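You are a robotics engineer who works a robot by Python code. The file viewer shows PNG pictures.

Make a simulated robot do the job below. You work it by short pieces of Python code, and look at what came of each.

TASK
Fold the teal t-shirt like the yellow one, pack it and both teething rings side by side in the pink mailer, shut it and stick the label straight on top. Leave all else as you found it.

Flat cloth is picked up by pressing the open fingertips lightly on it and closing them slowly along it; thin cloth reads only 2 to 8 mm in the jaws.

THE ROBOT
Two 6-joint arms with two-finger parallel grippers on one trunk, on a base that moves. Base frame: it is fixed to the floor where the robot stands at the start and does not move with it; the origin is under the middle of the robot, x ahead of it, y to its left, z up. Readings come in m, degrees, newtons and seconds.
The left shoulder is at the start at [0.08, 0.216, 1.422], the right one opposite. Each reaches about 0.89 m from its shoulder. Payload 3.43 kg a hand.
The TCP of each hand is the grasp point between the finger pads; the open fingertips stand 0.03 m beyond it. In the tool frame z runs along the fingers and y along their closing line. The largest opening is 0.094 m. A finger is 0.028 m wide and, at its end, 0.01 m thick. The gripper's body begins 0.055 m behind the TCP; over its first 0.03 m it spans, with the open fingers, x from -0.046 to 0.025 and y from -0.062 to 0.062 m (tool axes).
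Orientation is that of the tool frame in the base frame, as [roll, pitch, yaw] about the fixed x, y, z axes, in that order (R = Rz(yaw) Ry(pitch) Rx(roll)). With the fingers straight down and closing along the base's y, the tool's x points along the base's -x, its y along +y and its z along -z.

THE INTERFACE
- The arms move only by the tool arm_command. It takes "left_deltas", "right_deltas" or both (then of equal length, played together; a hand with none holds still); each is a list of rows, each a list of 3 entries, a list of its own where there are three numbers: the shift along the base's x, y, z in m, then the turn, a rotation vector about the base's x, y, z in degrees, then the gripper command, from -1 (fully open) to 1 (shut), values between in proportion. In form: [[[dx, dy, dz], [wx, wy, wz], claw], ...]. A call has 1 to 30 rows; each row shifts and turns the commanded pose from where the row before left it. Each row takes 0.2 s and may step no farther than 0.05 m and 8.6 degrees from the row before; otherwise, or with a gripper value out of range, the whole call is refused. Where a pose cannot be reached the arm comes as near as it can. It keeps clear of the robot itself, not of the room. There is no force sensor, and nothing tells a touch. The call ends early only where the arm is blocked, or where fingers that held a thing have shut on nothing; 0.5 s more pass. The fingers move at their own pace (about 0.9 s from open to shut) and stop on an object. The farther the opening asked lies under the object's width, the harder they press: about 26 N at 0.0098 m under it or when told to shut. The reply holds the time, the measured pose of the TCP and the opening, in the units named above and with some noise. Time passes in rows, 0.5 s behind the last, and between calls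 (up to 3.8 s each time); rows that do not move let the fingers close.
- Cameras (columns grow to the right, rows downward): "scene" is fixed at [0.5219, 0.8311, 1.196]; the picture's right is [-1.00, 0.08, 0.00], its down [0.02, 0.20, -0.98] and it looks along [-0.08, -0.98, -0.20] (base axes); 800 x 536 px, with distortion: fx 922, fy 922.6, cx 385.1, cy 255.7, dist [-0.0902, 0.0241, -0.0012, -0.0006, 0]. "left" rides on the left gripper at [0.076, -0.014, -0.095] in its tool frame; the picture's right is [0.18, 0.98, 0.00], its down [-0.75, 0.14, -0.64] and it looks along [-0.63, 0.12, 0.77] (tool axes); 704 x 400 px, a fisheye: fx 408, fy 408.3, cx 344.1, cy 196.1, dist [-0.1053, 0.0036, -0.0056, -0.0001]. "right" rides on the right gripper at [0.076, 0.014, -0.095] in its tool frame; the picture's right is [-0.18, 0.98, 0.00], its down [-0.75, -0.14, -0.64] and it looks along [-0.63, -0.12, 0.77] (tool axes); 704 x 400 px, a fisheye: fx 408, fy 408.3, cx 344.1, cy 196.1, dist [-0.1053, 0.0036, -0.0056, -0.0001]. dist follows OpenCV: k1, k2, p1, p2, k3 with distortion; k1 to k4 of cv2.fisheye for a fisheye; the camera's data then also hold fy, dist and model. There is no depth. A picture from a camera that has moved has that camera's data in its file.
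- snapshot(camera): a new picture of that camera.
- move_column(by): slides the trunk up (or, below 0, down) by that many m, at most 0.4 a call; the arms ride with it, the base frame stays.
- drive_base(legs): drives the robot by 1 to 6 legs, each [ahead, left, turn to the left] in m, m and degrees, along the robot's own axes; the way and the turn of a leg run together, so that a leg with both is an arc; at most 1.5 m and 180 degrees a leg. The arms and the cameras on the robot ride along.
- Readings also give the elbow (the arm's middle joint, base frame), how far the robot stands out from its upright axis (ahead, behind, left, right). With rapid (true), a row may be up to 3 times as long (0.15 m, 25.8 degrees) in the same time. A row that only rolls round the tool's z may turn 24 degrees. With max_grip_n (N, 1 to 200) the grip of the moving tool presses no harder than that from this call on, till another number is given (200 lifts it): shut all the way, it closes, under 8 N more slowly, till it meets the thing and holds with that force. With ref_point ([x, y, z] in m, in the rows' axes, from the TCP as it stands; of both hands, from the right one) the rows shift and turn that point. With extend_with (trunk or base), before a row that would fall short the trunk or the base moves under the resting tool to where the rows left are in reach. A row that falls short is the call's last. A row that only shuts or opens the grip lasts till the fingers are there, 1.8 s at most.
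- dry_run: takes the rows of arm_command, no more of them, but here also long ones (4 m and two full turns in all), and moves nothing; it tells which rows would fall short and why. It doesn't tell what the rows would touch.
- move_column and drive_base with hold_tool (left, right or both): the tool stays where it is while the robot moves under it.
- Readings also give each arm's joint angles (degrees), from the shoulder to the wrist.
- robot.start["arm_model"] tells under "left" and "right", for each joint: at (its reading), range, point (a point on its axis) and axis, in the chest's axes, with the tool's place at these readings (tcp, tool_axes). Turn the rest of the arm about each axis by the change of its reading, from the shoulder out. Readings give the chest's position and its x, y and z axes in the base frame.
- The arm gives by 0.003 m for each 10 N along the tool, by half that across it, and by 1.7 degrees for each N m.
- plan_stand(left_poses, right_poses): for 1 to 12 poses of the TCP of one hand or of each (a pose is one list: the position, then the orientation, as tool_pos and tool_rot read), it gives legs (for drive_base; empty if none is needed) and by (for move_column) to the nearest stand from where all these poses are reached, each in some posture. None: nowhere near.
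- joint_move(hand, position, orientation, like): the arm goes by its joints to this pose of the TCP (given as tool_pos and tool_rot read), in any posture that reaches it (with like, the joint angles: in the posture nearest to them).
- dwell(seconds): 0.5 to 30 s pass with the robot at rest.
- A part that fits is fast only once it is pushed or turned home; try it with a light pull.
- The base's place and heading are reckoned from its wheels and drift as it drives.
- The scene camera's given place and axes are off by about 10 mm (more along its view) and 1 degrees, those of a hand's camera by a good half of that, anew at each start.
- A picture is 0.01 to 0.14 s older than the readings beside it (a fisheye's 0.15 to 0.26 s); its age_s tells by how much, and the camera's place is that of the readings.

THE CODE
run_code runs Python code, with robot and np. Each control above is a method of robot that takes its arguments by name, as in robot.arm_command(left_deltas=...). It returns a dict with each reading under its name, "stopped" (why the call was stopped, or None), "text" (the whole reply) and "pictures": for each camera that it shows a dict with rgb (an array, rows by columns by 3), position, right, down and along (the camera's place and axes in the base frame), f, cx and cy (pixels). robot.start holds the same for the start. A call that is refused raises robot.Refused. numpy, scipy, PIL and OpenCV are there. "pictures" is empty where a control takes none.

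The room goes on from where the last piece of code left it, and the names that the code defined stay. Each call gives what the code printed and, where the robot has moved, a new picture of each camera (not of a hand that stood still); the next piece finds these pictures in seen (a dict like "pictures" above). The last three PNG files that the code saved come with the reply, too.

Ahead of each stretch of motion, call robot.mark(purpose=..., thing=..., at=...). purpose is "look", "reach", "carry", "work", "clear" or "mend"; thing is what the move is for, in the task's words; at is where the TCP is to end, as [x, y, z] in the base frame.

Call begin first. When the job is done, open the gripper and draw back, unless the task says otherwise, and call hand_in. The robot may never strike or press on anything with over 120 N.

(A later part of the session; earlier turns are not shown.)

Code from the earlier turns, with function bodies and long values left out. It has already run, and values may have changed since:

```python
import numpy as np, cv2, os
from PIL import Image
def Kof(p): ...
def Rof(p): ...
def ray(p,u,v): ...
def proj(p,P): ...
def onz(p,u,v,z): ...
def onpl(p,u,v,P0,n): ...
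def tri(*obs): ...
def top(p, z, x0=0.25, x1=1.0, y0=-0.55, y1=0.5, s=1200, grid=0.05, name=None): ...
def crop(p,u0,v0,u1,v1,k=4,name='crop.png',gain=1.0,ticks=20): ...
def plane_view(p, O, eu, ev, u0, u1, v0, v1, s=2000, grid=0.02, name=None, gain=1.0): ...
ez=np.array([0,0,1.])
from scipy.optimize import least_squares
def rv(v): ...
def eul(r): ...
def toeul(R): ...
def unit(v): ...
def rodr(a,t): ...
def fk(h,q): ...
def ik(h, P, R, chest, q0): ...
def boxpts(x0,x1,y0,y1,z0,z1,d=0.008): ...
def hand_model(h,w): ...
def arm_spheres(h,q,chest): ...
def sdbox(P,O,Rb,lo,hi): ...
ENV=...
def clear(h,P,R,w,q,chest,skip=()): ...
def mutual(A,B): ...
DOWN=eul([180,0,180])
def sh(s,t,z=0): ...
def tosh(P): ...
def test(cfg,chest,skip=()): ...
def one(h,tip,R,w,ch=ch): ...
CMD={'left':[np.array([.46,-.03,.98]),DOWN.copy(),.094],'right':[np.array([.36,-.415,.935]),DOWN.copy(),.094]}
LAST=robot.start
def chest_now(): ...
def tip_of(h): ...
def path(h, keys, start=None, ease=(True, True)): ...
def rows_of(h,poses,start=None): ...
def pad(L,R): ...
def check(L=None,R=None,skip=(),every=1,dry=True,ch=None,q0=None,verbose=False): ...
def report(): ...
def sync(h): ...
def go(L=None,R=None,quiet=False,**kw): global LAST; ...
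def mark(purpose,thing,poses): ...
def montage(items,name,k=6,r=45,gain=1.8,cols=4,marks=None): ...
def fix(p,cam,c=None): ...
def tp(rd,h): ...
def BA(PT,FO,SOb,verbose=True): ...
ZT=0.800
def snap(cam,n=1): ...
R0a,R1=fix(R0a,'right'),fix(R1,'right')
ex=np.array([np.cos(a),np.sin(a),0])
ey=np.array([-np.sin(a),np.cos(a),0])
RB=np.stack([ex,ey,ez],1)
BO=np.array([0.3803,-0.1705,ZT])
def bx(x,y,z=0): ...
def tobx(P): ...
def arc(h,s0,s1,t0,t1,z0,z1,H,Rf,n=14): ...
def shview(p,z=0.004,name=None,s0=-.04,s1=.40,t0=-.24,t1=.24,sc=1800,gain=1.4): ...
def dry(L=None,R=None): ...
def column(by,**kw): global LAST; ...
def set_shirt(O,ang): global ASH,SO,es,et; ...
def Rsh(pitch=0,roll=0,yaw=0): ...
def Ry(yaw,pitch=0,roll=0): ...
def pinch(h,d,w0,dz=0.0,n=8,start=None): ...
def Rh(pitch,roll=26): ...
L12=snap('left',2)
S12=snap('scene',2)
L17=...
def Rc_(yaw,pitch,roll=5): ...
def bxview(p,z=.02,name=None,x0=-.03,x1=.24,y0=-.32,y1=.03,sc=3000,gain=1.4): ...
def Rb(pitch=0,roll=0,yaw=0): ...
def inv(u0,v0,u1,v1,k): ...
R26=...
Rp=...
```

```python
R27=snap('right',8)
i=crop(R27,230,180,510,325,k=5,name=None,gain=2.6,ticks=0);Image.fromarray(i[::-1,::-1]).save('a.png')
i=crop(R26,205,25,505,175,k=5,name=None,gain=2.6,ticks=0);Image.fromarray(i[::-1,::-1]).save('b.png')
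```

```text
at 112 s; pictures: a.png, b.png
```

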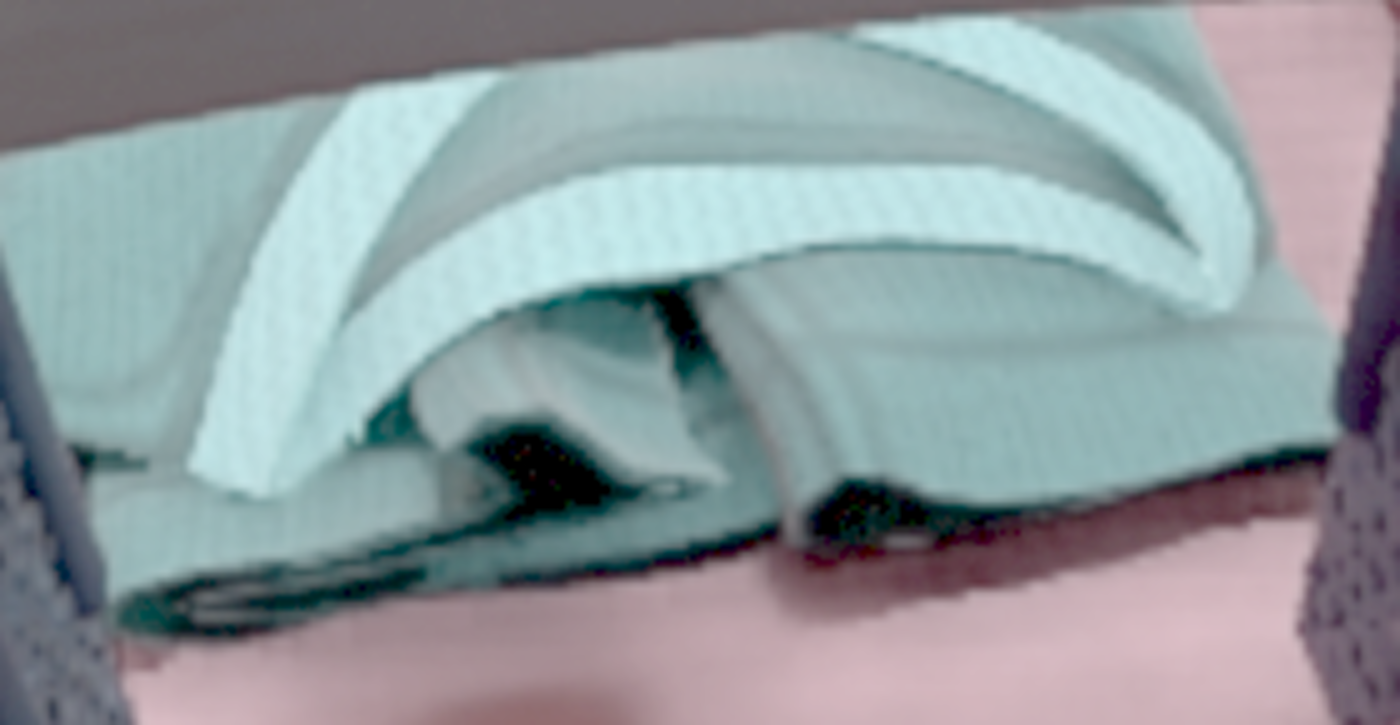

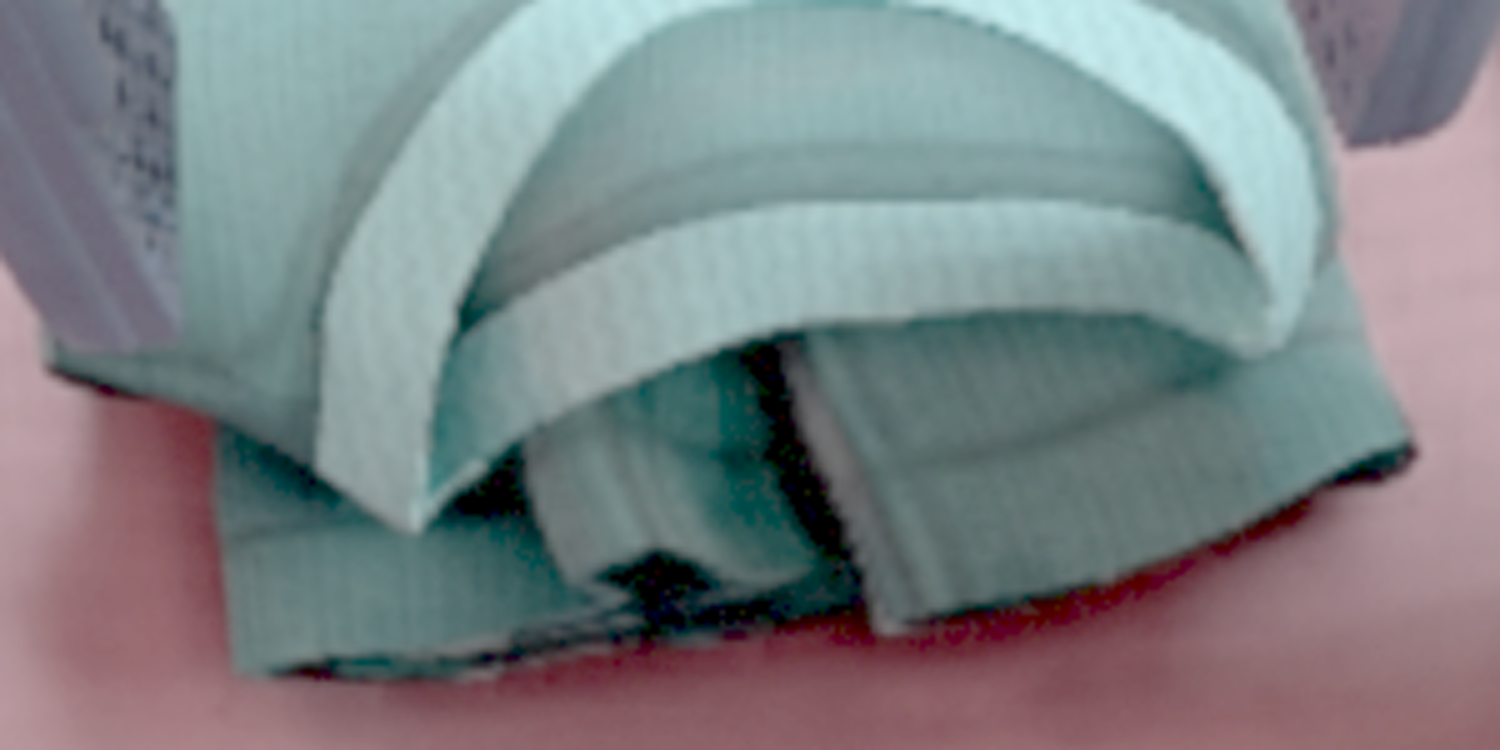

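```python
Rp=path('right',[(3,bx(.103,-.062,.045),None,.085),(7,bx(.102,-.128,.052),None,.08),(11,bx(.102,-.132,.0095),None,.08)])
mark('reach','teal t-shirt',Rp);go(None,Rp)
dz=LAST['right_tool_pos'][2]-CMD['right'][0][2];print('give',dz)
zc=0.0095+dz-0.0012
Rp=path('right',[(1,bx(.102,-.131,zc),None,.08),(10,bx(.104,-.073,zc),None,.08)])
mark('carry','teal t-shirt',Rp);go(None,Rp)
R28=snap('right',4);bxview(R28,z=.015,name='b.png',sc=4000,x0=0,x1=.24,y0=-.29,y1=0,gain=1.7);
```

```text
left tip [0.4203 0.2688 1.0301] err mm [-0.4  0.6  0.3] deg [-0.  -0.1  0. ] w 0.0601 q [21.0, -9.7, 0.0, 130.2, 18.5, -101.8, -69.4]
right tip [ 0.4961 -0.2897  0.8122] err mm [-0.6  0.4  2.7] deg [ 0.  -0.1  0.2] w 0.0794 q [10.2, 12.5, 0.0, 68.9, 0.1, -81.4, 73.1]
t 114.9 chest [-0.0009, 0.0007, 1.4767] stopped None
give 0.0026999999999999247
left tip [0.4208 0.2683 1.0301] err mm [0.1 0.  0.3] deg [ 0.  -0.1  0. ] w 0.0601 q [21.0, -9.7, 0.0, 130.2, 18.5, -101.9, -69.4]
right tip [ 0.492  -0.2319  0.8127] err mm [ 0.  -0.6  1.7] deg [-0.1 -0.1  0.1] w 0.0796 q [2.2, 10.4, 0.0, 71.9, -0.1, -82.2, 81.1]
t 117.2 chest [-0.0, -0.0, 1.4766] stopped None
at 117 s; pictures: scene, right, b.png
```

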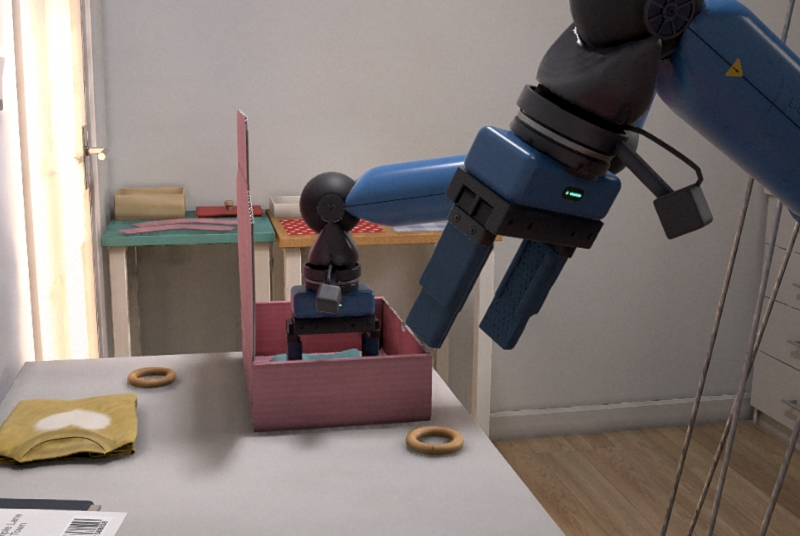

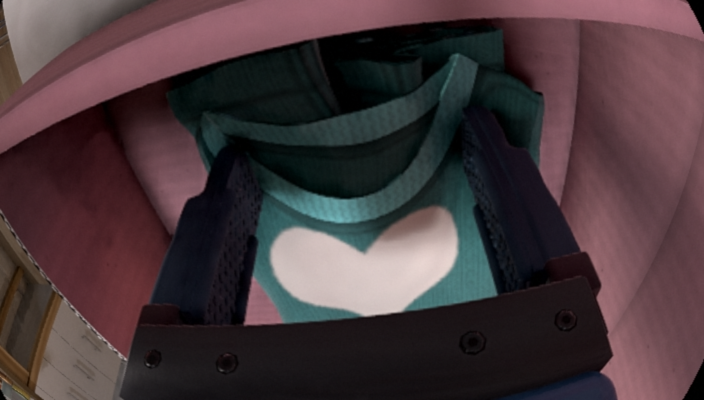

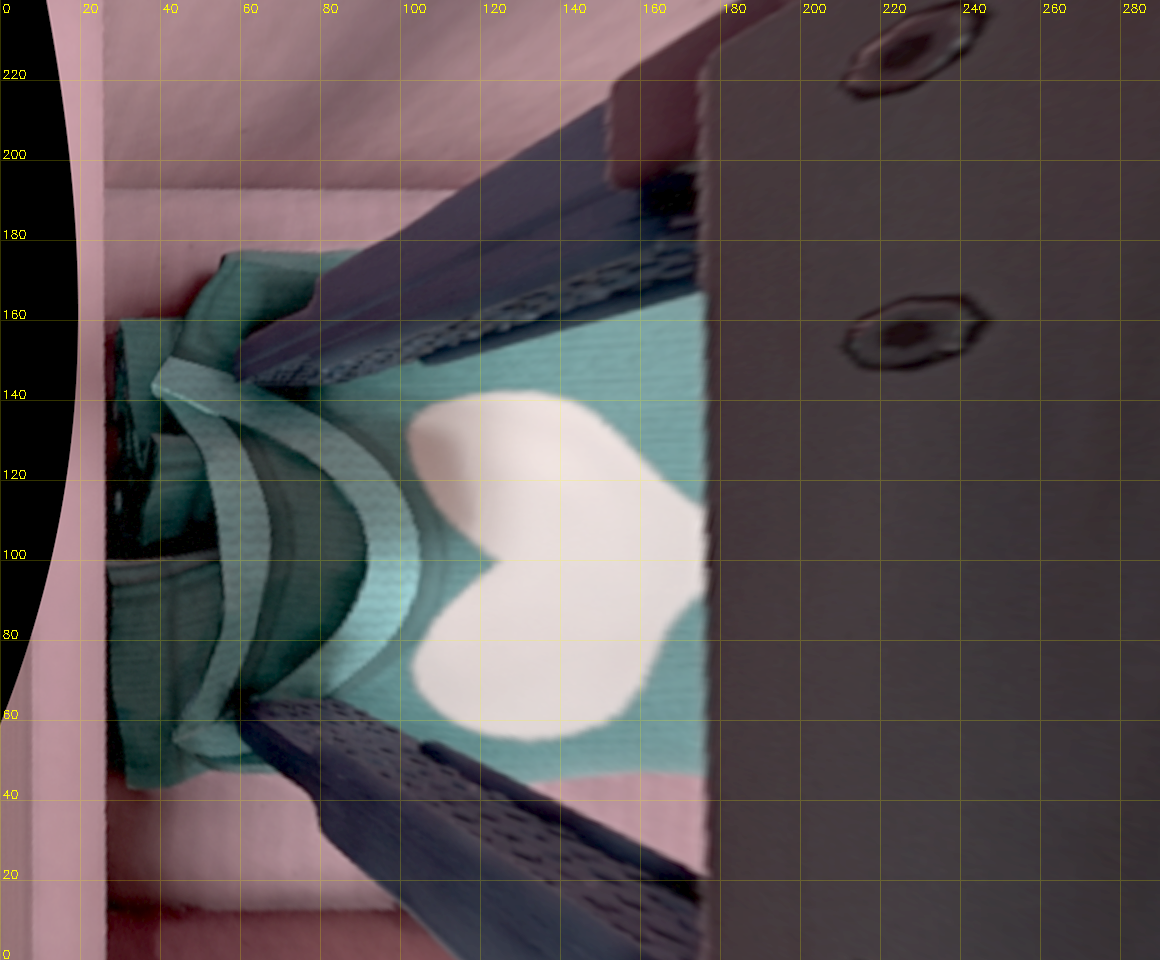

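```python
Rp=path('right',[(2,bx(.104,-.067,zc),None,.08),(5,bx(.104,-.072,.048),None,.085),(10,bx(.104,-.17,.05),None,.094),(14,bx(.104,-.175,.0115),None,.094),(16,bx(.104,-.175,.0115),None,.094)])
mark('work','teal t-shirt',Rp);go(None,Rp,quiet=True)
Rp=path('right',[(4,bx(.10,-.165,.06),None,.094),(10,bx(.085,-.07,.125),Rb(0,0,-75),.09)])
check(None,Rp,dry=False,every=3)
mark('reach','teething ring',Rp);go(None,Rp)
R29=snap('right',4);S29=snap('scene',2);bxview(R29,z=.02,name='b.png',sc=3500,x0=0,x1=.24,y0=-.3,y1=0,gain=1.6);
```

```text
right max step 0.024 m 3.4 deg 10 rows
{'left': {'err': (0.0, 9), 'mar': (13, 0), 'clr': (0.266, 'label', 0)}, 'right': {'err': (0.0, 9), 'mar': (11, 9), 'clr': (0.034, 'lid', 0)}} mutual (0.327, 0) end q {'left': [21.0, -10.0, 0.0, 130.0, 18.0, -102.0, -69.0], 'right': [2.0, 6.0, 0.0, 97.0, 0.0, -104.0, 66.0]}
left tip [0.4208 0.2684 1.03  ] err mm [0.2 0.2 0.2] deg [0. 0. 0.] w 0.0601 q [21.0, -9.7, 0.0, 130.2, 18.5, -101.9, -69.4]
right tip [ 0.4717 -0.2302  0.9251] err mm [-1.1  0.   0.1] deg [ 0.4 -0.3  0.1] w 0.0909 q [2.4, 5.8, 0.0, 98.1, 0.4, -103.6, 66.1]
t 122.9 chest [0.0001, 0.0002, 1.4766] stopped None
at 123 s; pictures: scene, right, b.png
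```

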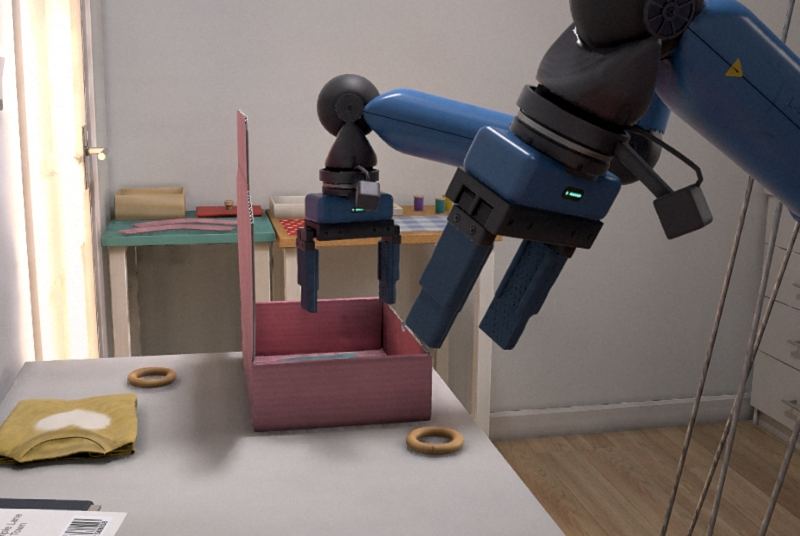

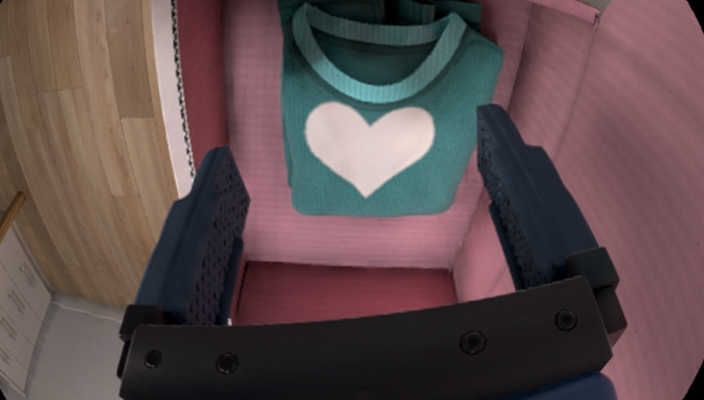

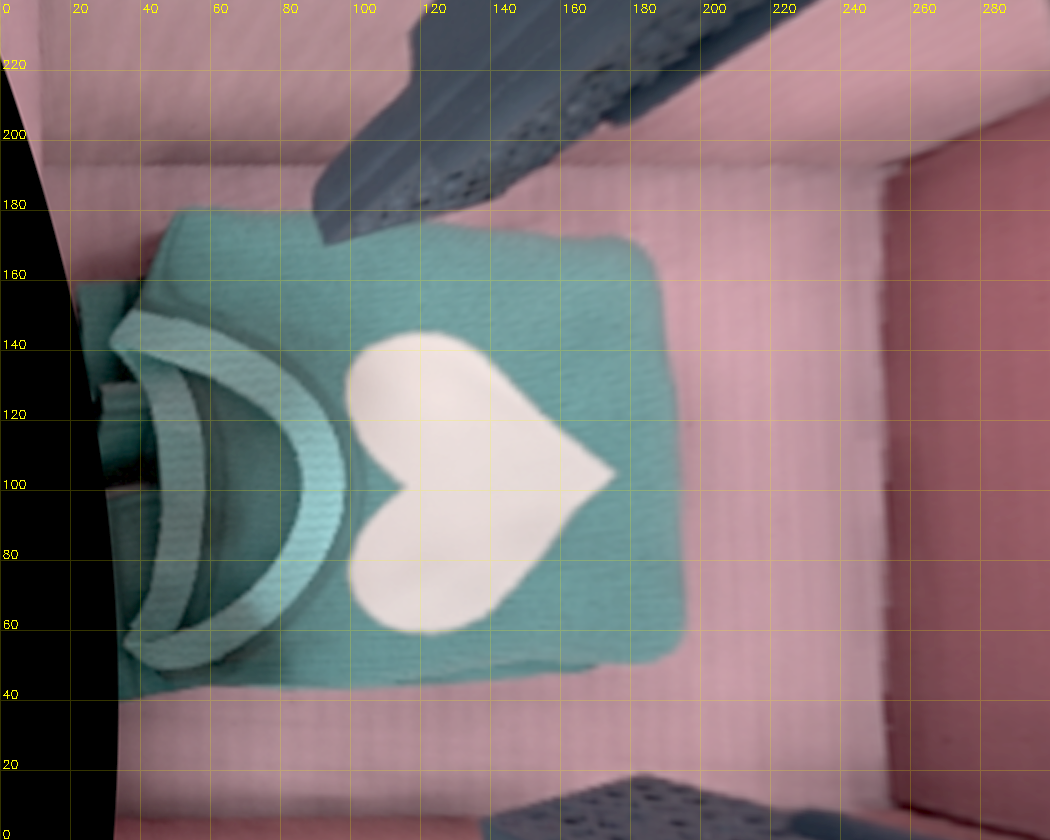

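```python
r1=np.array([.3834,-.0958,ZT]);print(tobx(r1))
Rp=path('right',[(6,bx(.03,.05,.115),Rb(0,0,-86),.088),(10,r1+.05*ez,Rb(0,0,-90),.088)])
check(None,Rp,dry=False,every=2)
if dry(None,Rp):
    mark('reach','teething ring',Rp);go(None,Rp)
    R30=snap('right',3)
    plane_view(R30,r1+.006*ez,-ey,ex,-.06,.06,-.06,.06,s=6000,grid=.01,name='a.png');
```

```text
[0.0115 0.0739 0.    ]
right max step 0.028 m 2.3 deg 10 rows
{'left': {'err': (0.0, 9), 'mar': (13, 0), 'clr': (0.266, 'label', 0)}, 'right': {'err': (0.0, 9), 'mar': (11, 0), 'clr': (0.043, 'wallL', 2)}} mutual (0.235, 9) end q {'left': [21.0, -10.0, 0.0, 130.0, 18.0, -102.0, -69.0], 'right': [-21.0, -5.0, 0.0, 96.0, 0.0, -92.0, 105.0]}
DRY: every row is in reach
left tip [0.421  0.2683 1.03  ] err mm [0.3 0.  0.2] deg [ 0.  -0.1  0. ] w 0.0601 q [21.0, -9.7, 0.0, 130.2, 18.5, -101.9, -69.4]
right tip [ 0.3822 -0.096   0.8502] err mm [-1.3 -0.2  0.2] deg [-0.1 -0.1  0.3] w 0.088 q [-21.7, -4.9, 0.0, 96.7, -0.1, -91.7, 104.8]
t 125.4 chest [0.0003, 0.0, 1.4766] stopped None
at 125 s; pictures: scene, right, a.png
```

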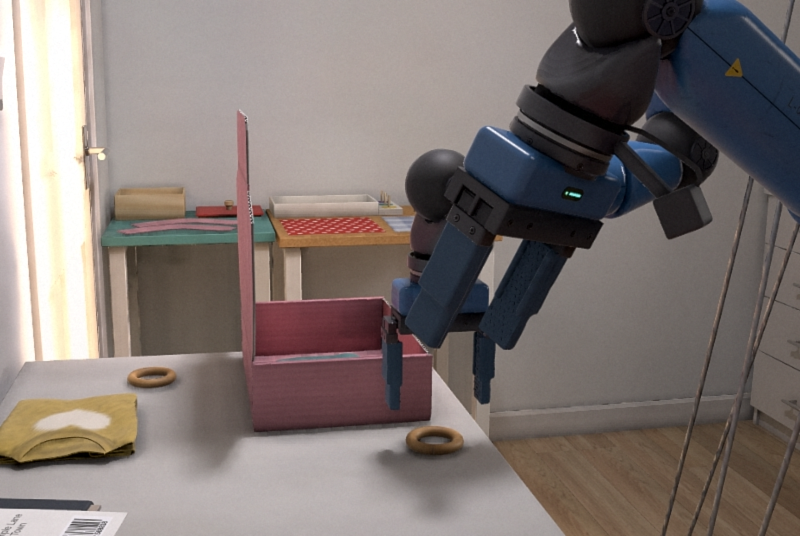

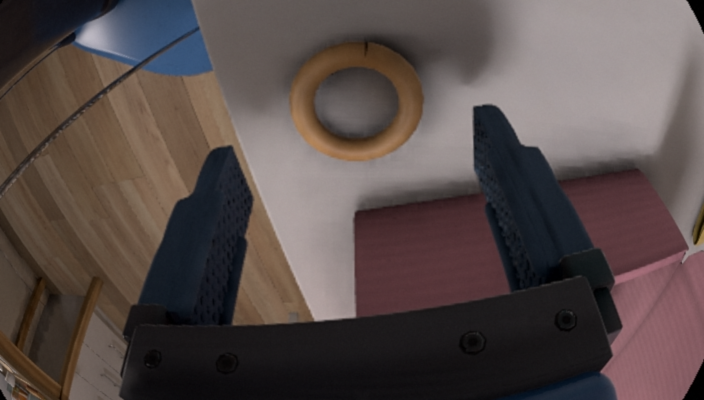

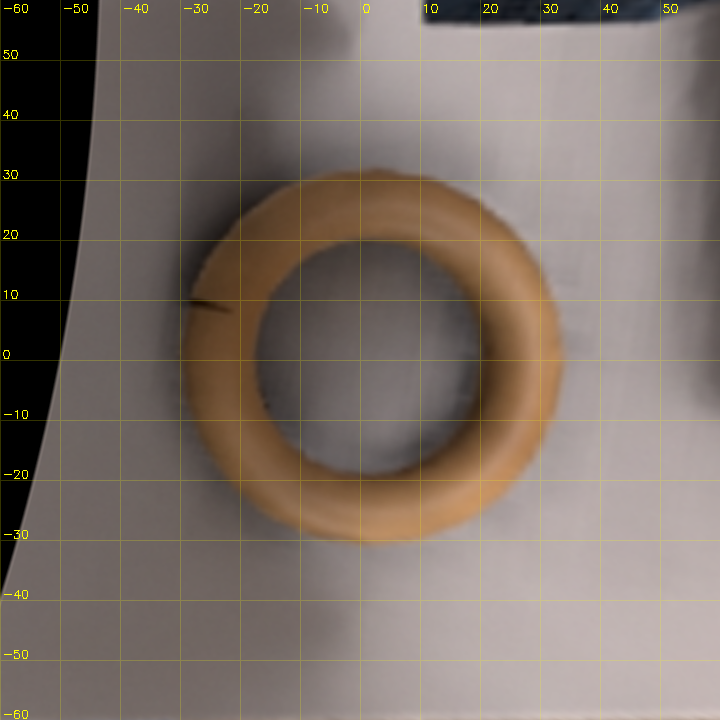

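```python
r1=r1+.0005*ex-.002*ey
Rp=path('right',[(5,r1+.002*ez,None,.08),(6,r1+.0015*ez,None,.074),(9,r1+.0015*ez,None,.05),(11,r1+.0015*ez,None,.05)])
mark('reach','teething ring',Rp);go(None,Rp)
Rp=path('right',[(6,r1+.095*ez+.005*ex,None,.05),(10,bx(.06,-.03,.12),None,.05),(17,bx(.125,-.225,.10),Rb(0,0,-90),.05),(22,bx(.137,-.236,.035),rv(-4*ey)@Rb(0,0,-90),.05)])
check(None,Rp,dry=False,every=2)
if .055<LAST['right_gripper_width']<.066 and dry(None,Rp):
    mark('carry','teething ring',Rp);go(None,Rp)
    R31=snap('right',3);bxview(R31,z=.003,name='b.png',sc=3500,x0=0,x1=.24,y0=-.32,y1=-.1,gain=1.6);
```

```text
left tip [0.4209 0.2684 1.03  ] err mm [0.2 0.1 0.2] deg [ 0.  -0.1  0. ] w 0.0601 q [21.0, -9.7, 0.0, 130.2, 18.5, -101.9, -69.4]
right tip [ 0.3829 -0.0972  0.8013] err mm [-1.5  0.3 -0.2] deg [ 0.4 -0.6 -0.2] w 0.0613 q [-21.3, -3.9, 0.0, 86.8, 0.1, -82.2, 104.9]
t 128.3 chest [0.0001, 0.0, 1.4766] stopped None
right max step 0.037 m 1.1 deg 22 rows
{'left': {'err': (0.0, 21), 'mar': (13, 0), 'clr': (0.266, 'label', 0)}, 'right': {'err': (0.0, 21), 'mar': (11, 8), 'clr': (0.011, 'lid', 20)}} mutual (0.235, 4) end q {'left': [21.0, -10.0, 0.0, 130.0, 18.0, -102.0, -69.0], 'right': [21.0, 22.0, 0.0, 58.0, 2.0, -77.0, 62.0]}
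DRY: every row is in reach
left tip [0.4212 0.2682 1.0299] err mm [0.6 0.  0.1] deg [0. 0. 0.] w 0.0601 q [21.0, -9.7, 0.0, 130.2, 18.5, -101.9, -69.4]
right tip [ 0.5424 -0.3892  0.8346] err mm [-0.9  0.2 -0.4] deg [ 0.  -0.3 -0.1] w 0.0613 q [21.5, 21.9, 0.0, 59.3, 2.1, -77.4, 61.7]
t 133.2 chest [0.0006, -0.0001, 1.4766] stopped None
at 133 s; pictures: scene, right, b.png
```

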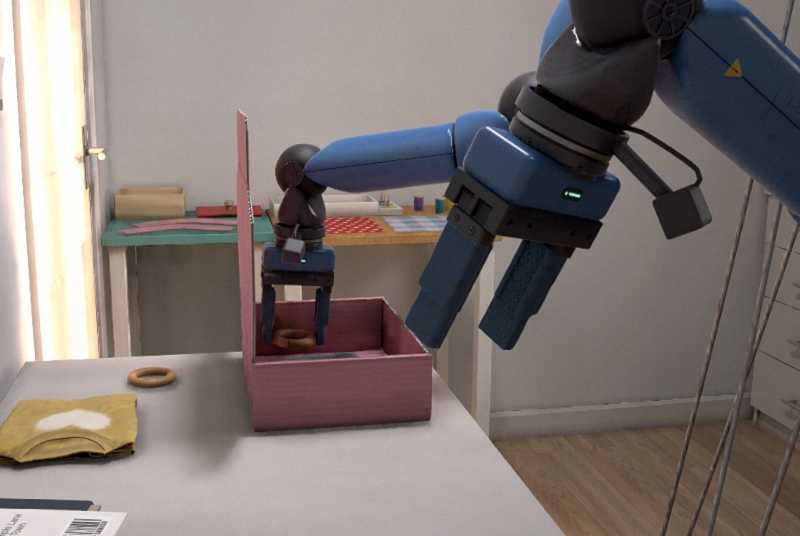

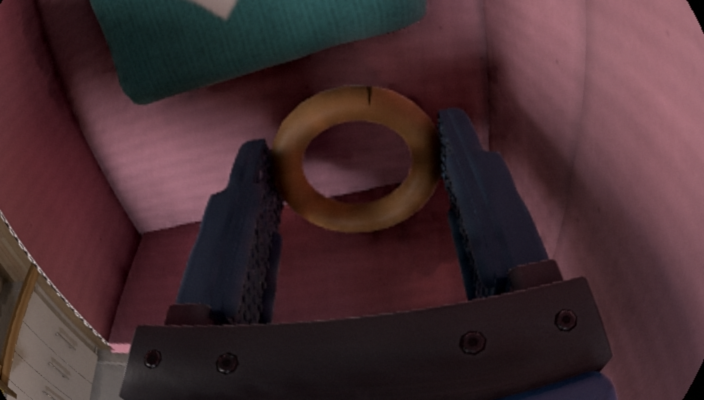

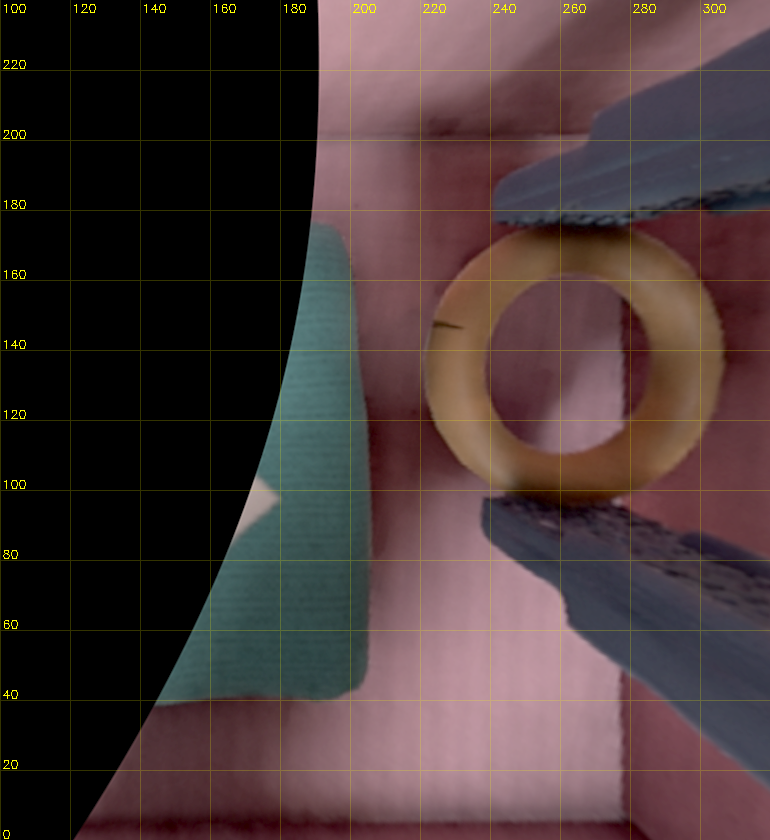

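```python
Rp=path('right',[(5,bx(.139,-.237,.0068),None,.05),(6,bx(.139,-.237,.0065),None,.05),(8,bx(.139,-.237,.0065),None,.072),(9,bx(.139,-.237,.0068),None,.072)])
mark('carry','teething ring',Rp);go(None,Rp,quiet=True)
Rp=path('right',[(4,bx(.136,-.237,.05),None,.072),(9,bx(.10,-.25,.13),rv(-6*ey)@Rb(0,0,-90),.08)])
mark('clear','teething ring',Rp);go(None,Rp)
print(LAST['stands out'])
for z in(.1,.2,.3): print(z,[onz(R30,*uv,z)[:2].round(3).tolist() for uv in((75,43),(110,66),(160,75),(212,73))])
print('ring2',tri((S29,151.5,377),(L17,-0,0)) if 0 else onz(S29,151.5,377,ZT+.006),tobx(onz(S29,151.5,377,ZT+.006)))
print('ring2 tri',tri((S12,151.5,377),(L12,228,329)))
```

```text
left tip [0.4208 0.2683 1.0301] err mm [0.1 0.  0.3] deg [ 0.  -0.1  0. ] w 0.0601 q [21.0, -9.7, 0.0, 130.2, 18.5, -101.9, -69.4]
right tip [ 0.5068 -0.4076  0.9307] err mm [-1.2  0.   0.7] deg [-0.1 -0.1 -0.1] w 0.0802 q [25.8, 14.7, 0.0, 87.1, 3.2, -96.6, 58.3]
t 137.4 chest [0.0, -0.0001, 1.4766] stopped None
[0.56, 0.34, 0.37, 0.46]
0.1 [[-0.356, -0.151], [-0.248, -0.254], [-0.097, -0.315], [0.046, -0.335]]
0.2 [[-0.272, -0.135], [-0.176, -0.226], [-0.042, -0.28], [0.085, -0.298]]
0.3 [[-0.187, -0.119], [-0.104, -0.199], [0.013, -0.245], [0.124, -0.261]]
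ring2 [ 0.72635978 -0.3303534   0.806     ] [ 0.3257 -0.198   0.006 ]
ring2 tri (array([ 0.7244, -0.3109,  0.809 ]), [0.0036, 0.0036])
at 137 s; pictures: scene, right
```

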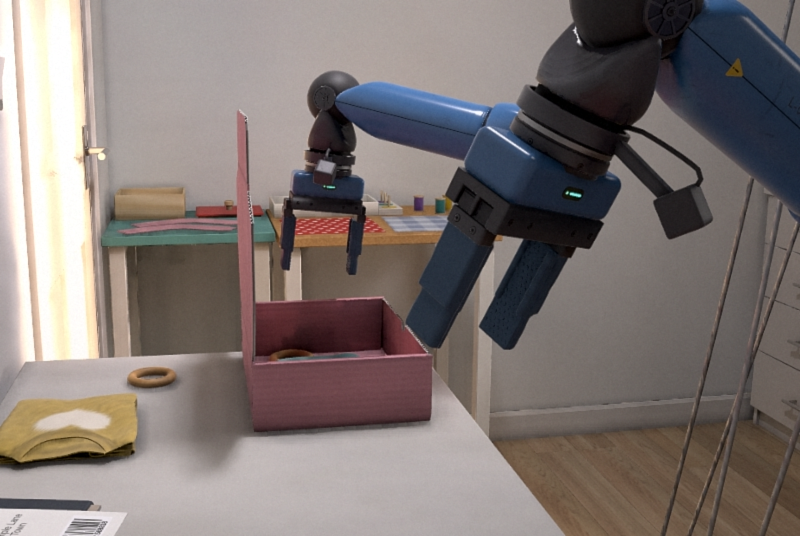

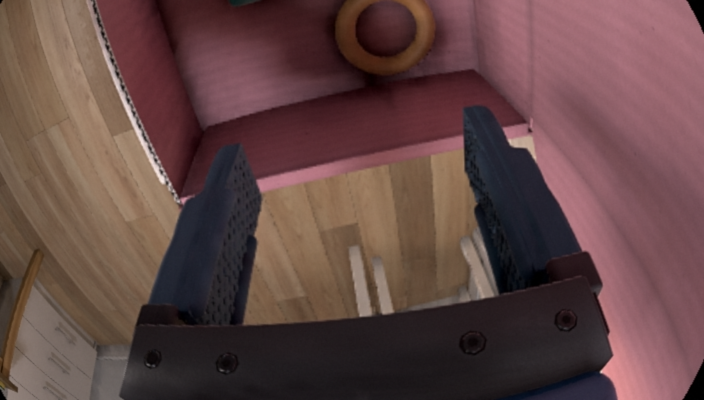

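```python
crop(R0a,220,0,380,100,k=7,name='a.png',gain=1.4)
for z in(.76,.72,.68): print(z,[tobx(onz(R0a,*uv,z))[:2].tolist() for uv in((284,54),(327,40),(337,38))])
print('table corner',tobx(onz(R0a,233,87,ZT)))
ENV['table']=(BO,RB,[-.053,-.321,-.03],[.53,.51,0]);ENV['backwall']=(BO,RB,[.53,-2,-1],[.7,2,2])
ENV['yellow']=(np.array([.70,-.25,ZT]),np.eye(3),[0,0,0],[.16,.2,.02])
r2=bx(.325,-.195,0)
Q0={h:LAST[h+'_joint angles'] for h in CMD}
def Rr(tilt,yaw=0): return rv([0,0,6.5+yaw])@rv([tilt,0,0])@rv([0,0,-90])@DOWN
out=[]
for yb,xb,hd in((-.20,-.40,0),(-.25,-.40,0),(-.30,-.40,0),(-.25,-.40,15),(-.30,-.40,20),(-.36,-.40,20),(-.42,-.39,30)):
    c=bx(xb,yb)
    for cz in(1.12,1.2,1.28):
        best=None
        for tilt in(40,45,50,55):
            for yaw in(0,-12):
                R=Rr(tilt,yaw);tip=r2+.011*ez;P=tip-.03*R[:,2];ch=(c[0],c[1],cz,6.5+hd)
                q,e,m=ik('right',P,R,ch,[5,50,0,40,50,-80,60]);cl,S=clear('right',P,R,.085,q,ch);k=min(cl,key=cl.get)
                if e<1e-3 and m>8 and cl[k]>.012 and best is None: best=(tilt,yaw,q.round(0).tolist(),k,round(cl[k],3))
        print(yb,xb,hd,cz,best)
```

```text
0.76 [[-0.0495, -0.2888], [-0.0499, -0.2569], [-0.0493, -0.2499]]
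0.72 [[-0.0379, -0.2991], [-0.0383, -0.2624], [-0.0375, -0.2543]]
0.68 [[-0.0262, -0.3093], [-0.0266, -0.2679], [-0.0258, -0.2588]]
table corner [-0.0517 -0.3176  0.    ]
-0.2 -0.4 0 1.12 None
-0.2 -0.4 0 1.2 None
-0.2 -0.4 0 1.28 None
-0.25 -0.4 0 1.12 (55, 0, [-7.0, 60.0, 0.0, 33.0, 55.0, -86.0, 96.0], 'wingR2', np.float64(0.017))
-0.25 -0.4 0 1.2 None
-0.25 -0.4 0 1.28 None
-0.3 -0.4 0 1.12 (50, 0, [-12.0, 64.0, 0.0, 26.0, 49.0, -81.0, 98.0], 'wingR2', np.float64(0.016))
-0.3 -0.4 0 1.2 (55, -12, [-12.0, 51.0, 0.0, 36.0, 53.0, -68.0, 102.0], 'wingR2', np.float64(0.016))
-0.3 -0.4 0 1.28 None
-0.25 -0.4 15 1.12 (55, 0, [10.0, 44.0, 0.0, 63.0, 55.0, -96.0, 107.0], 'wingR2', np.float64(0.018))
-0.25 -0.4 15 1.2 (55, 0, [10.0, 43.0, 0.0, 51.0, 55.0, -88.0, 96.0], 'wingR2', np.float64(0.013))
-0.25 -0.4 15 1.28 (55, 0, [10.0, 51.0, 0.0, 21.0, 57.0, -76.0, 78.0], 'wingR2', np.float64(0.013))
-0.3 -0.4 20 1.12 (50, 0, [10.0, 43.0, 0.0, 68.0, 49.0, -96.0, 112.0], 'wingR2', np.float64(0.013))
-0.3 -0.4 20 1.2 (55, 0, [11.0, 40.0, 0.0, 56.0, 54.0, -86.0, 100.0], 'wingR2', np.float64(0.021))
-0.3 -0.4 20 1.28 (55, 0, [11.0, 44.0, 0.0, 34.0, 56.0, -76.0, 85.0], 'wingR2', np.float64(0.02))
-0.36 -0.4 20 1.12 (50, 0, [4.0, 46.0, 0.0, 63.0, 48.0, -91.0, 114.0], 'wingR2', np.float64(0.022))
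-0.36 -0.4 20 1.2 (50, 0, [4.0, 44.0, 0.0, 52.0, 48.0, -82.0, 105.0], 'wingR2', np.float64(0.022))
-0.36 -0.4 20 1.28 (50, 0, [4.0, 49.0, 0.0, 28.0, 52.0, -70.0, 90.0], 'wingR2', np.float64(0.022))
-0.42 -0.39 30 1.12 (45, 0, [9.0, 42.0, 0.0, 72.0, 41.0, -94.0, 122.0], 'wingR2', np.float64(0.019))
-0.42 -0.39 30 1.2 (45, 0, [9.0, 39.0, 0.0, 63.0, 42.0, -85.0, 114.0], 'wingR2', np.float64(0.019))
-0.42 -0.39 30 1.28 (45, 0, [9.0, 40.0, 0.0, 48.0, 43.0, -74.0, 104.0], 'wingR2', np.float64(0.019))
at 137 s; pictures: a.png
```

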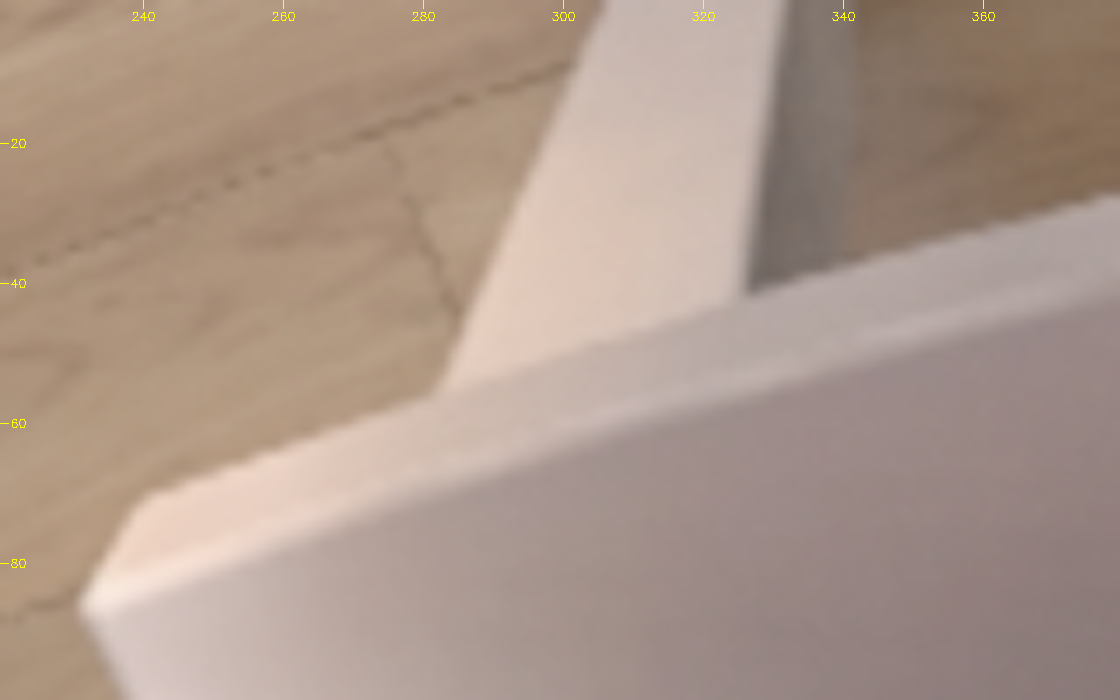

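```python
leg=np.array([-.015,-.28])
for yb,xb,hd in((-.48,-.37,30),(-.52,-.36,35),(-.56,-.34,35),(-.60,-.32,40)):
    c=bx(xb,yb);print(yb,xb,hd,'leg dist',round(np.hypot(xb-leg[0],yb-leg[1])-.028,3))
    for cz in(1.30,1.36):
        for tilt in(35,40,45):
            R=Rr(tilt,0);tip=r2+.011*ez;P=tip-.03*R[:,2];ch=(c[0],c[1],cz,6.5+hd)
            q,e,m=ik('right',P,R,ch,[5,50,0,40,50,-80,60]);cl,S=clear('right',P,R,.085,q,ch);k=min(cl,key=cl.get)
            print('   ',cz,tilt,q.round(0).tolist(),round(e,3),k,round(cl[k],3))
```

```text
-0.48 -0.37 30 leg dist 0.379
    1.3 35 [0.0, 46.0, 0.0, 38.0, 32.0, -68.0, 112.0] 0.0 wingR2 0.007
    1.3 40 [2.0, 44.0, 0.0, 39.0, 38.0, -67.0, 108.0] 0.0 wingR2 0.019
    1.3 45 [3.0, 43.0, 0.0, 39.0, 44.0, -65.0, 104.0] 0.0 wingR2 0.03
    1.36 35 [-0.0, 53.0, 0.0, 12.0, 38.0, -51.0, 100.0] 0.009 wingR2 0.005
    1.36 40 [1.0, 52.0, 0.0, 12.0, 45.0, -51.0, 94.0] 0.009 wingR2 0.016
    1.36 45 [3.0, 51.0, 0.0, 12.0, 52.0, -51.0, 88.0] 0.01 wingR2 0.027
-0.52 -0.36 35 leg dist 0.392
    1.3 35 [2.0, 44.0, 0.0, 42.0, 31.0, -68.0, 116.0] 0.0 wingR2 0.013
    1.3 40 [3.0, 42.0, 0.0, 43.0, 37.0, -66.0, 112.0] 0.0 wingR2 0.024
    1.3 45 [5.0, 40.0, 0.0, 44.0, 43.0, -65.0, 108.0] 0.0 wingR2 0.035
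    1.36 35 [2.0, 53.0, 0.0, 12.0, 38.0, -50.0, 102.0] 0.005 wingR2 0.012
    1.36 40 [3.0, 52.0, 0.0, 12.0, 45.0, -50.0, 96.0] 0.004 wingR2 0.023
    1.36 45 [5.0, 50.0, 0.0, 12.0, 52.0, -49.0, 90.0] 0.005 wingR2 0.033
-0.56 -0.34 35 leg dist 0.401
    1.3 35 [-2.0, 46.0, 0.0, 38.0, 30.0, -64.0, 119.0] 0.0 wingR2 0.021
    1.3 40 [-1.0, 43.0, 0.0, 40.0, 36.0, -63.0, 115.0] 0.0 wingR2 0.032
    1.3 45 [0.0, 42.0, 0.0, 41.0, 42.0, -61.0, 111.0] 0.0 wingR2 0.042
    1.36 35 [-2.0, 53.0, 0.0, 12.0, 37.0, -47.0, 107.0] 0.01 wingR2 0.018
    1.36 40 [-1.0, 52.0, 0.0, 12.0, 44.0, -46.0, 100.0] 0.008 wingR2 0.029
    1.36 45 [-0.0, 51.0, 0.0, 12.0, 52.0, -46.0, 93.0] 0.008 wingR2 0.04
-0.6 -0.32 40 leg dist 0.414
    1.3 35 [-1.0, 43.0, 0.0, 44.0, 29.0, -65.0, 123.0] 0.0 wingR2 0.027
    1.3 40 [0.0, 40.0, 0.0, 46.0, 34.0, -63.0, 120.0] 0.0 wingR2 0.038
    1.3 45 [2.0, 38.0, 0.0, 47.0, 40.0, -60.0, 116.0] 0.0 table 0.045
    1.36 35 [-1.0, 53.0, 0.0, 12.0, 36.0, -46.0, 110.0] 0.003 wingR2 0.027
    1.36 40 [0.0, 52.0, 0.0, 12.0, 44.0, -45.0, 103.0] 0.001 wingR2 0.037
    1.36 45 [2.0, 50.0, 0.0, 12.0, 52.0, -44.0, 95.0] 0.001 table 0.045
at 137 s; pictures: none, as the robot has not moved
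```

```python
def leg_to(p0,h0,p1,h1):
    th=np.radians(h1-h0);D=rv([0,0,-h0])[:2,:2]@(np.array(p1[:2])-np.array(p0[:2]))
    V=np.eye(2) if abs(th)<1e-6 else np.array([[np.sin(th),-(1-np.cos(th))],[1-np.cos(th),np.sin(th)]])/th
    v=np.linalg.solve(V,D);return [round(float(v[0]),4),round(float(v[1]),4),round(float(h1-h0),2)]
def drive(legs,**kw):
    global LAST
    LAST=robot.drive_base(legs=legs,**kw)
    for h in CMD: sync(h)
    report();print(LAST['robot x, y, heading'],chest_now());
    if LAST['stopped']: print(LAST['text'])
pA=bx(-.42,-.36);pB=bx(-.34,-.56)
legs=[leg_to([0,0],0,pA,0),leg_to(pA,0,pB,41.5)];print(legs,pB)
robot.mark(purpose='reach',thing='teething ring',at=[.756,-.735,.96]);drive(legs)
L32=snap('left',3);R32=snap('right',2);S32=snap('scene',3)
```

```text
[[0.0038, -0.5757, 0.0], [0.0289, -0.2183, 41.5]] [ 0.10587937 -0.76538933  0.8       ]
left tip [ 0.2387 -0.2981  1.03  ] err mm [0. 0. 0.] deg [0. 0. 0.] w 0.0601 q [21.0, -9.7, 0.0, 130.2, 18.5, -101.9, -69.4]
right tip [ 0.7562 -0.7402  0.9298] err mm [0. 0. 0.] deg [0. 0. 0.] w 0.0802 q [25.9, 14.7, 0.0, 87.1, 3.6, -96.4, 58.2]
t 143.7 chest [0.1075, -0.7796, 1.4766] stopped None
[0.107, -0.7788, 41.9] (0.1075, -0.7796, 1.4766, np.float64(42.215489809755034))
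at 144 s; pictures: scene, right, left
```

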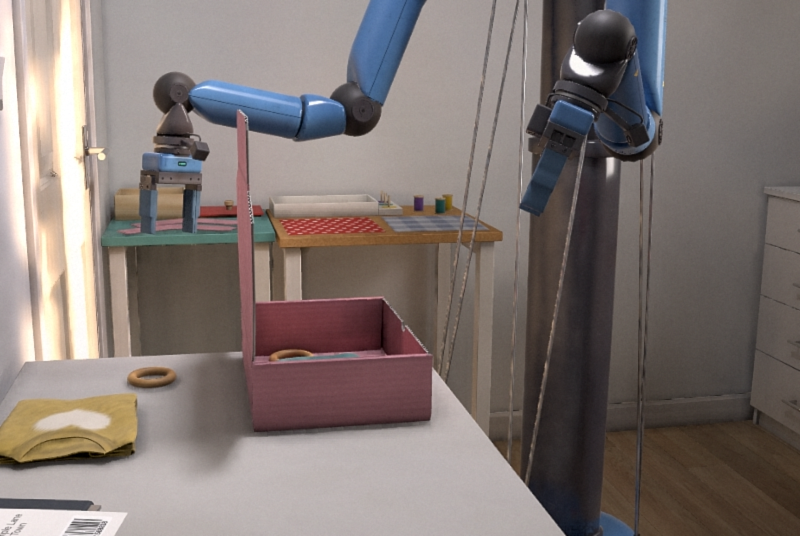

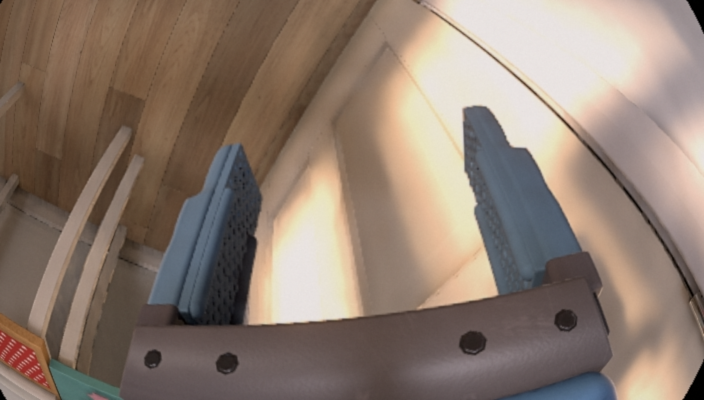

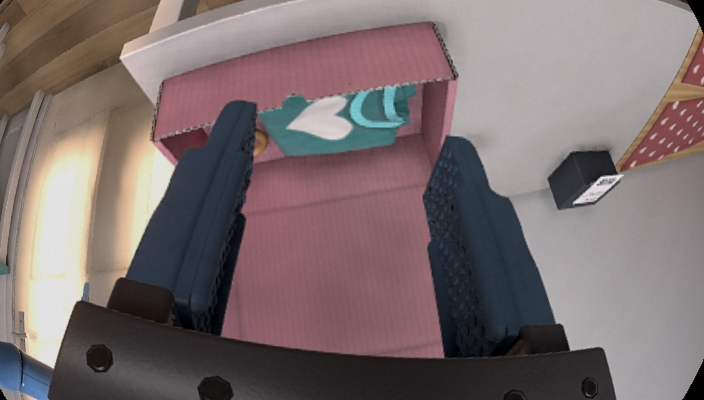

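```python
BP=dict(FLb=(0,0,0),FLt=(0,0,.079),FRb=(0,-.2875,0),FRt=(0,-.2875,.079),TC=(-.052,-.318,0))
pr={k:proj(L32,bx(*v))[0] for k,v in BP.items()};print({k:v.round(1) for k,v in pr.items()})
P,R,w=tp(LAST,'right');fr=proj(S32,[P+R@np.array([0,s*(w/2+.005),.0288]) for s in(-1,1)]);print(fr)
P,R,w=tp(LAST,'left');fl=proj(S32,[P+R@np.array([x,s*(w/2+.003),.0288]) for s in(-1,1) for x in(-.0134,.0134)]);print(fl)
montage([(L32,433,23),(L32,457,77),(L32,162,81),(L32,152,139),(L32,121,58),(S32,168,225),(S32,532,205)],'a.png',k=6,r=30,gain=1.3,marks=[[pr['FLb']],[pr['FLt']],[pr['FRb']],[pr['FRt']],[pr['TC']],fr,fl])
```

```text
{'FLb': array([441.7,  22.5]), 'FLt': array([467.5,  78. ]), 'FRb': array([171.1,  79.9]), 'FRt': array([161.1, 139.9]), 'TC': array([127.1,  58.5])}
[[189.69488892 229.61110329]
 [149.01136548 230.79873983]]
[[519.37274909 205.54099081]
 [538.32143229 213.76643151]
 [521.84067107 201.71407517]
 [541.891697   210.41016784]]
at 144 s; pictures: a.png
```

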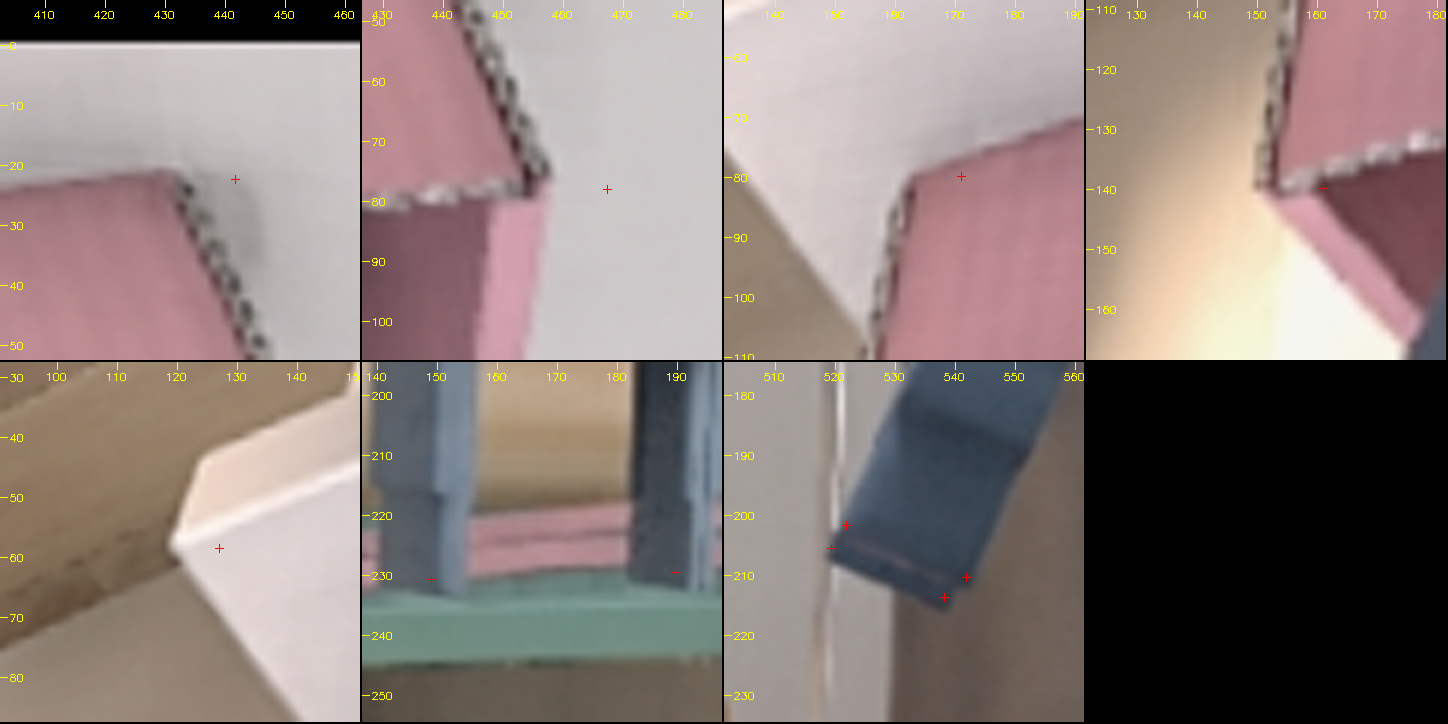

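```python
BO0=BO.copy();A0=6.5;ENV0=dict(ENV);DR=np.zeros(3)   # drift: dx, dy, dtheta about BO0
def w2r(P,d=None):
    d=DR if d is None else d;return (np.array(P)-BO0)@rv([0,0,d[2]]).T+BO0+np.array([d[0],d[1],0])
def scene_r(p,d=None):
    d=DR if d is None else d;q=dict(fix(p,'scene'));Rz=rv([0,0,d[2]]);q['position']=w2r(q['position'],d)
    for k in('right','down','along'): q[k]=Rz@q[k]
    return q
def set_box(O,ang):
    global BO,ex,ey,RB,ABX
    BO=np.array(O,float);BO[2]=ZT;ABX=ang;RB=rv([0,0,ang]);ex,ey=RB[:,0],RB[:,1]
def set_drift(d):
    global DR
    DR=np.array(d,float);set_box(w2r(BO0),A0+DR[2])
    for k,e in ENV0.items(): ENV[k]=(w2r(e[0]),rv([0,0,DR[2]])@e[1],e[2],e[3])
def Rb(pitch=0,roll=0,yaw=0): return rv([0,0,ABX])@rv([roll,0,0])@rv([0,0,yaw])@rv([0,-pitch,0])@DOWN
def Rr(tilt,yaw=0): return rv([0,0,ABX+yaw])@rv([tilt,0,0])@rv([0,0,-90])@DOWN
def bw(v): return BO0+rv([0,0,A0])@np.array(v,float)
def fit_drift(obs,sobs=()):
    def res(d):
        r=[proj(p,w2r(bw(v),d))[0]-uv for p,v,uv in obs]
        r+=[(proj(scene_r(p,d),X)[0]-uv)*np.array([1,.3]) for p,X,uv in sobs];return np.ravel(r)
    s=least_squares(res,DR.copy(),x_scale=[.01,.01,1]);print('drift',s.x.round(4),res(s.x).round(1));return s.x
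P,R,w=tp(LAST,'right');Pl,Rl,wl=tp(LAST,'left')
d=fit_drift([(L32,BP['FLb'],(432.5,21)),(L32,BP['FLt'],(458,76)),(L32,BP['FRb'],(162,80)),(L32,BP['FRt'],(150,139.5)),(L32,BP['TC'],(119,58))],
 [(S32,P+R@np.array([0,-(w/2+.005),.0288]),(189,232.3)),(S32,P+R@np.array([0,(w/2+.005),.0288]),(148,233)),(S32,Pl+Rl@np.array([-.0134,-(wl/2+.003),.0288]),(518.5,207.5))])
set_drift(d)
def snap(cam,n=1):
    ps=[robot.snapshot(camera=cam)['pictures'][cam] for _ in range(n)]
    p=dict(ps[-1]); p['rgb']=np.mean([q['rgb'].astype(float) for q in ps],0).round().astype(np.uint8)
    for k in('position','right','down','along'): p[k]=np.mean([q[k] for q in ps],0)
    return scene_r(p) if cam=='scene' else fix(p,cam)
r2=bx(.325,-.195,0);print(tobx(tip_of('right')),tobx([*LAST['chest position']]))
Rp=path('right',[(6,bx(.31,-.48,.20),Rr(22,14),.085),(14,r2+.25*ez-.005*ey,Rr(40),.088)])
check(None,Rp,every=2,dry=False);dry(None,Rp)
for dz in(0,.05,.1,.15,.2,.235):
    ch=np.array(chest_now());ch[2]-=dz;P,R,w=Rp[-1];q,e,m=ik('right',P-dz*ez,R,ch,[0,40,0,40,35,-60,115]);cl,S=clear('right',P-dz*ez,R,w,q,ch);k=min(cl,key=cl.get)
    P,R,w=CMD['left'];cl2,S2=clear('left',P-dz*ez,R,w,LAST['left_joint angles'],ch);k2=min(cl2,key=cl2.get);print(dz,k,round(cl[k],3),k2,round(cl2[k2],3))
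```

```text
drift [-0.0037 -0.0102  0.2077] [ 0.2 -1.1 -0.2 -0.3  0.1  0.3  1.2  0.8 -0.6  1.5 -0.9 -0.5 -1.  -0.4
  0.3 -0.2]
[ 0.3117 -0.6     0.1298] [-0.3372 -0.5634  0.6766]
right max step 0.043 m 7.3 deg 14 rows
{'left': {'err': (0.0, 13), 'mar': (13, 0), 'clr': (0.208, 'wallF', 0)}, 'right': {'err': (0.0, 13), 'mar': (9, 4), 'clr': (0.057, 'wingR0', 10)}} mutual (0.327, 0) end q {'left': [21.0, -10.0, 0.0, 130.0, 18.0, -102.0, -69.0], 'right': [-0.0, 40.0, 0.0, 57.0, 33.0, -74.0, 123.0]}
DRY: every row is in reach
0 tuck 0.06 wallF 0.208
0.05 tuck 0.06 wallF 0.171
0.1 wingR2 0.06 wallF 0.143
0.15 wingR2 0.037 wallF 0.128
0.2 wingR2 0.036 wallF 0.127
0.235 wingR2 0.036 wallF 0.127
at 144 s; pictures: scene
```

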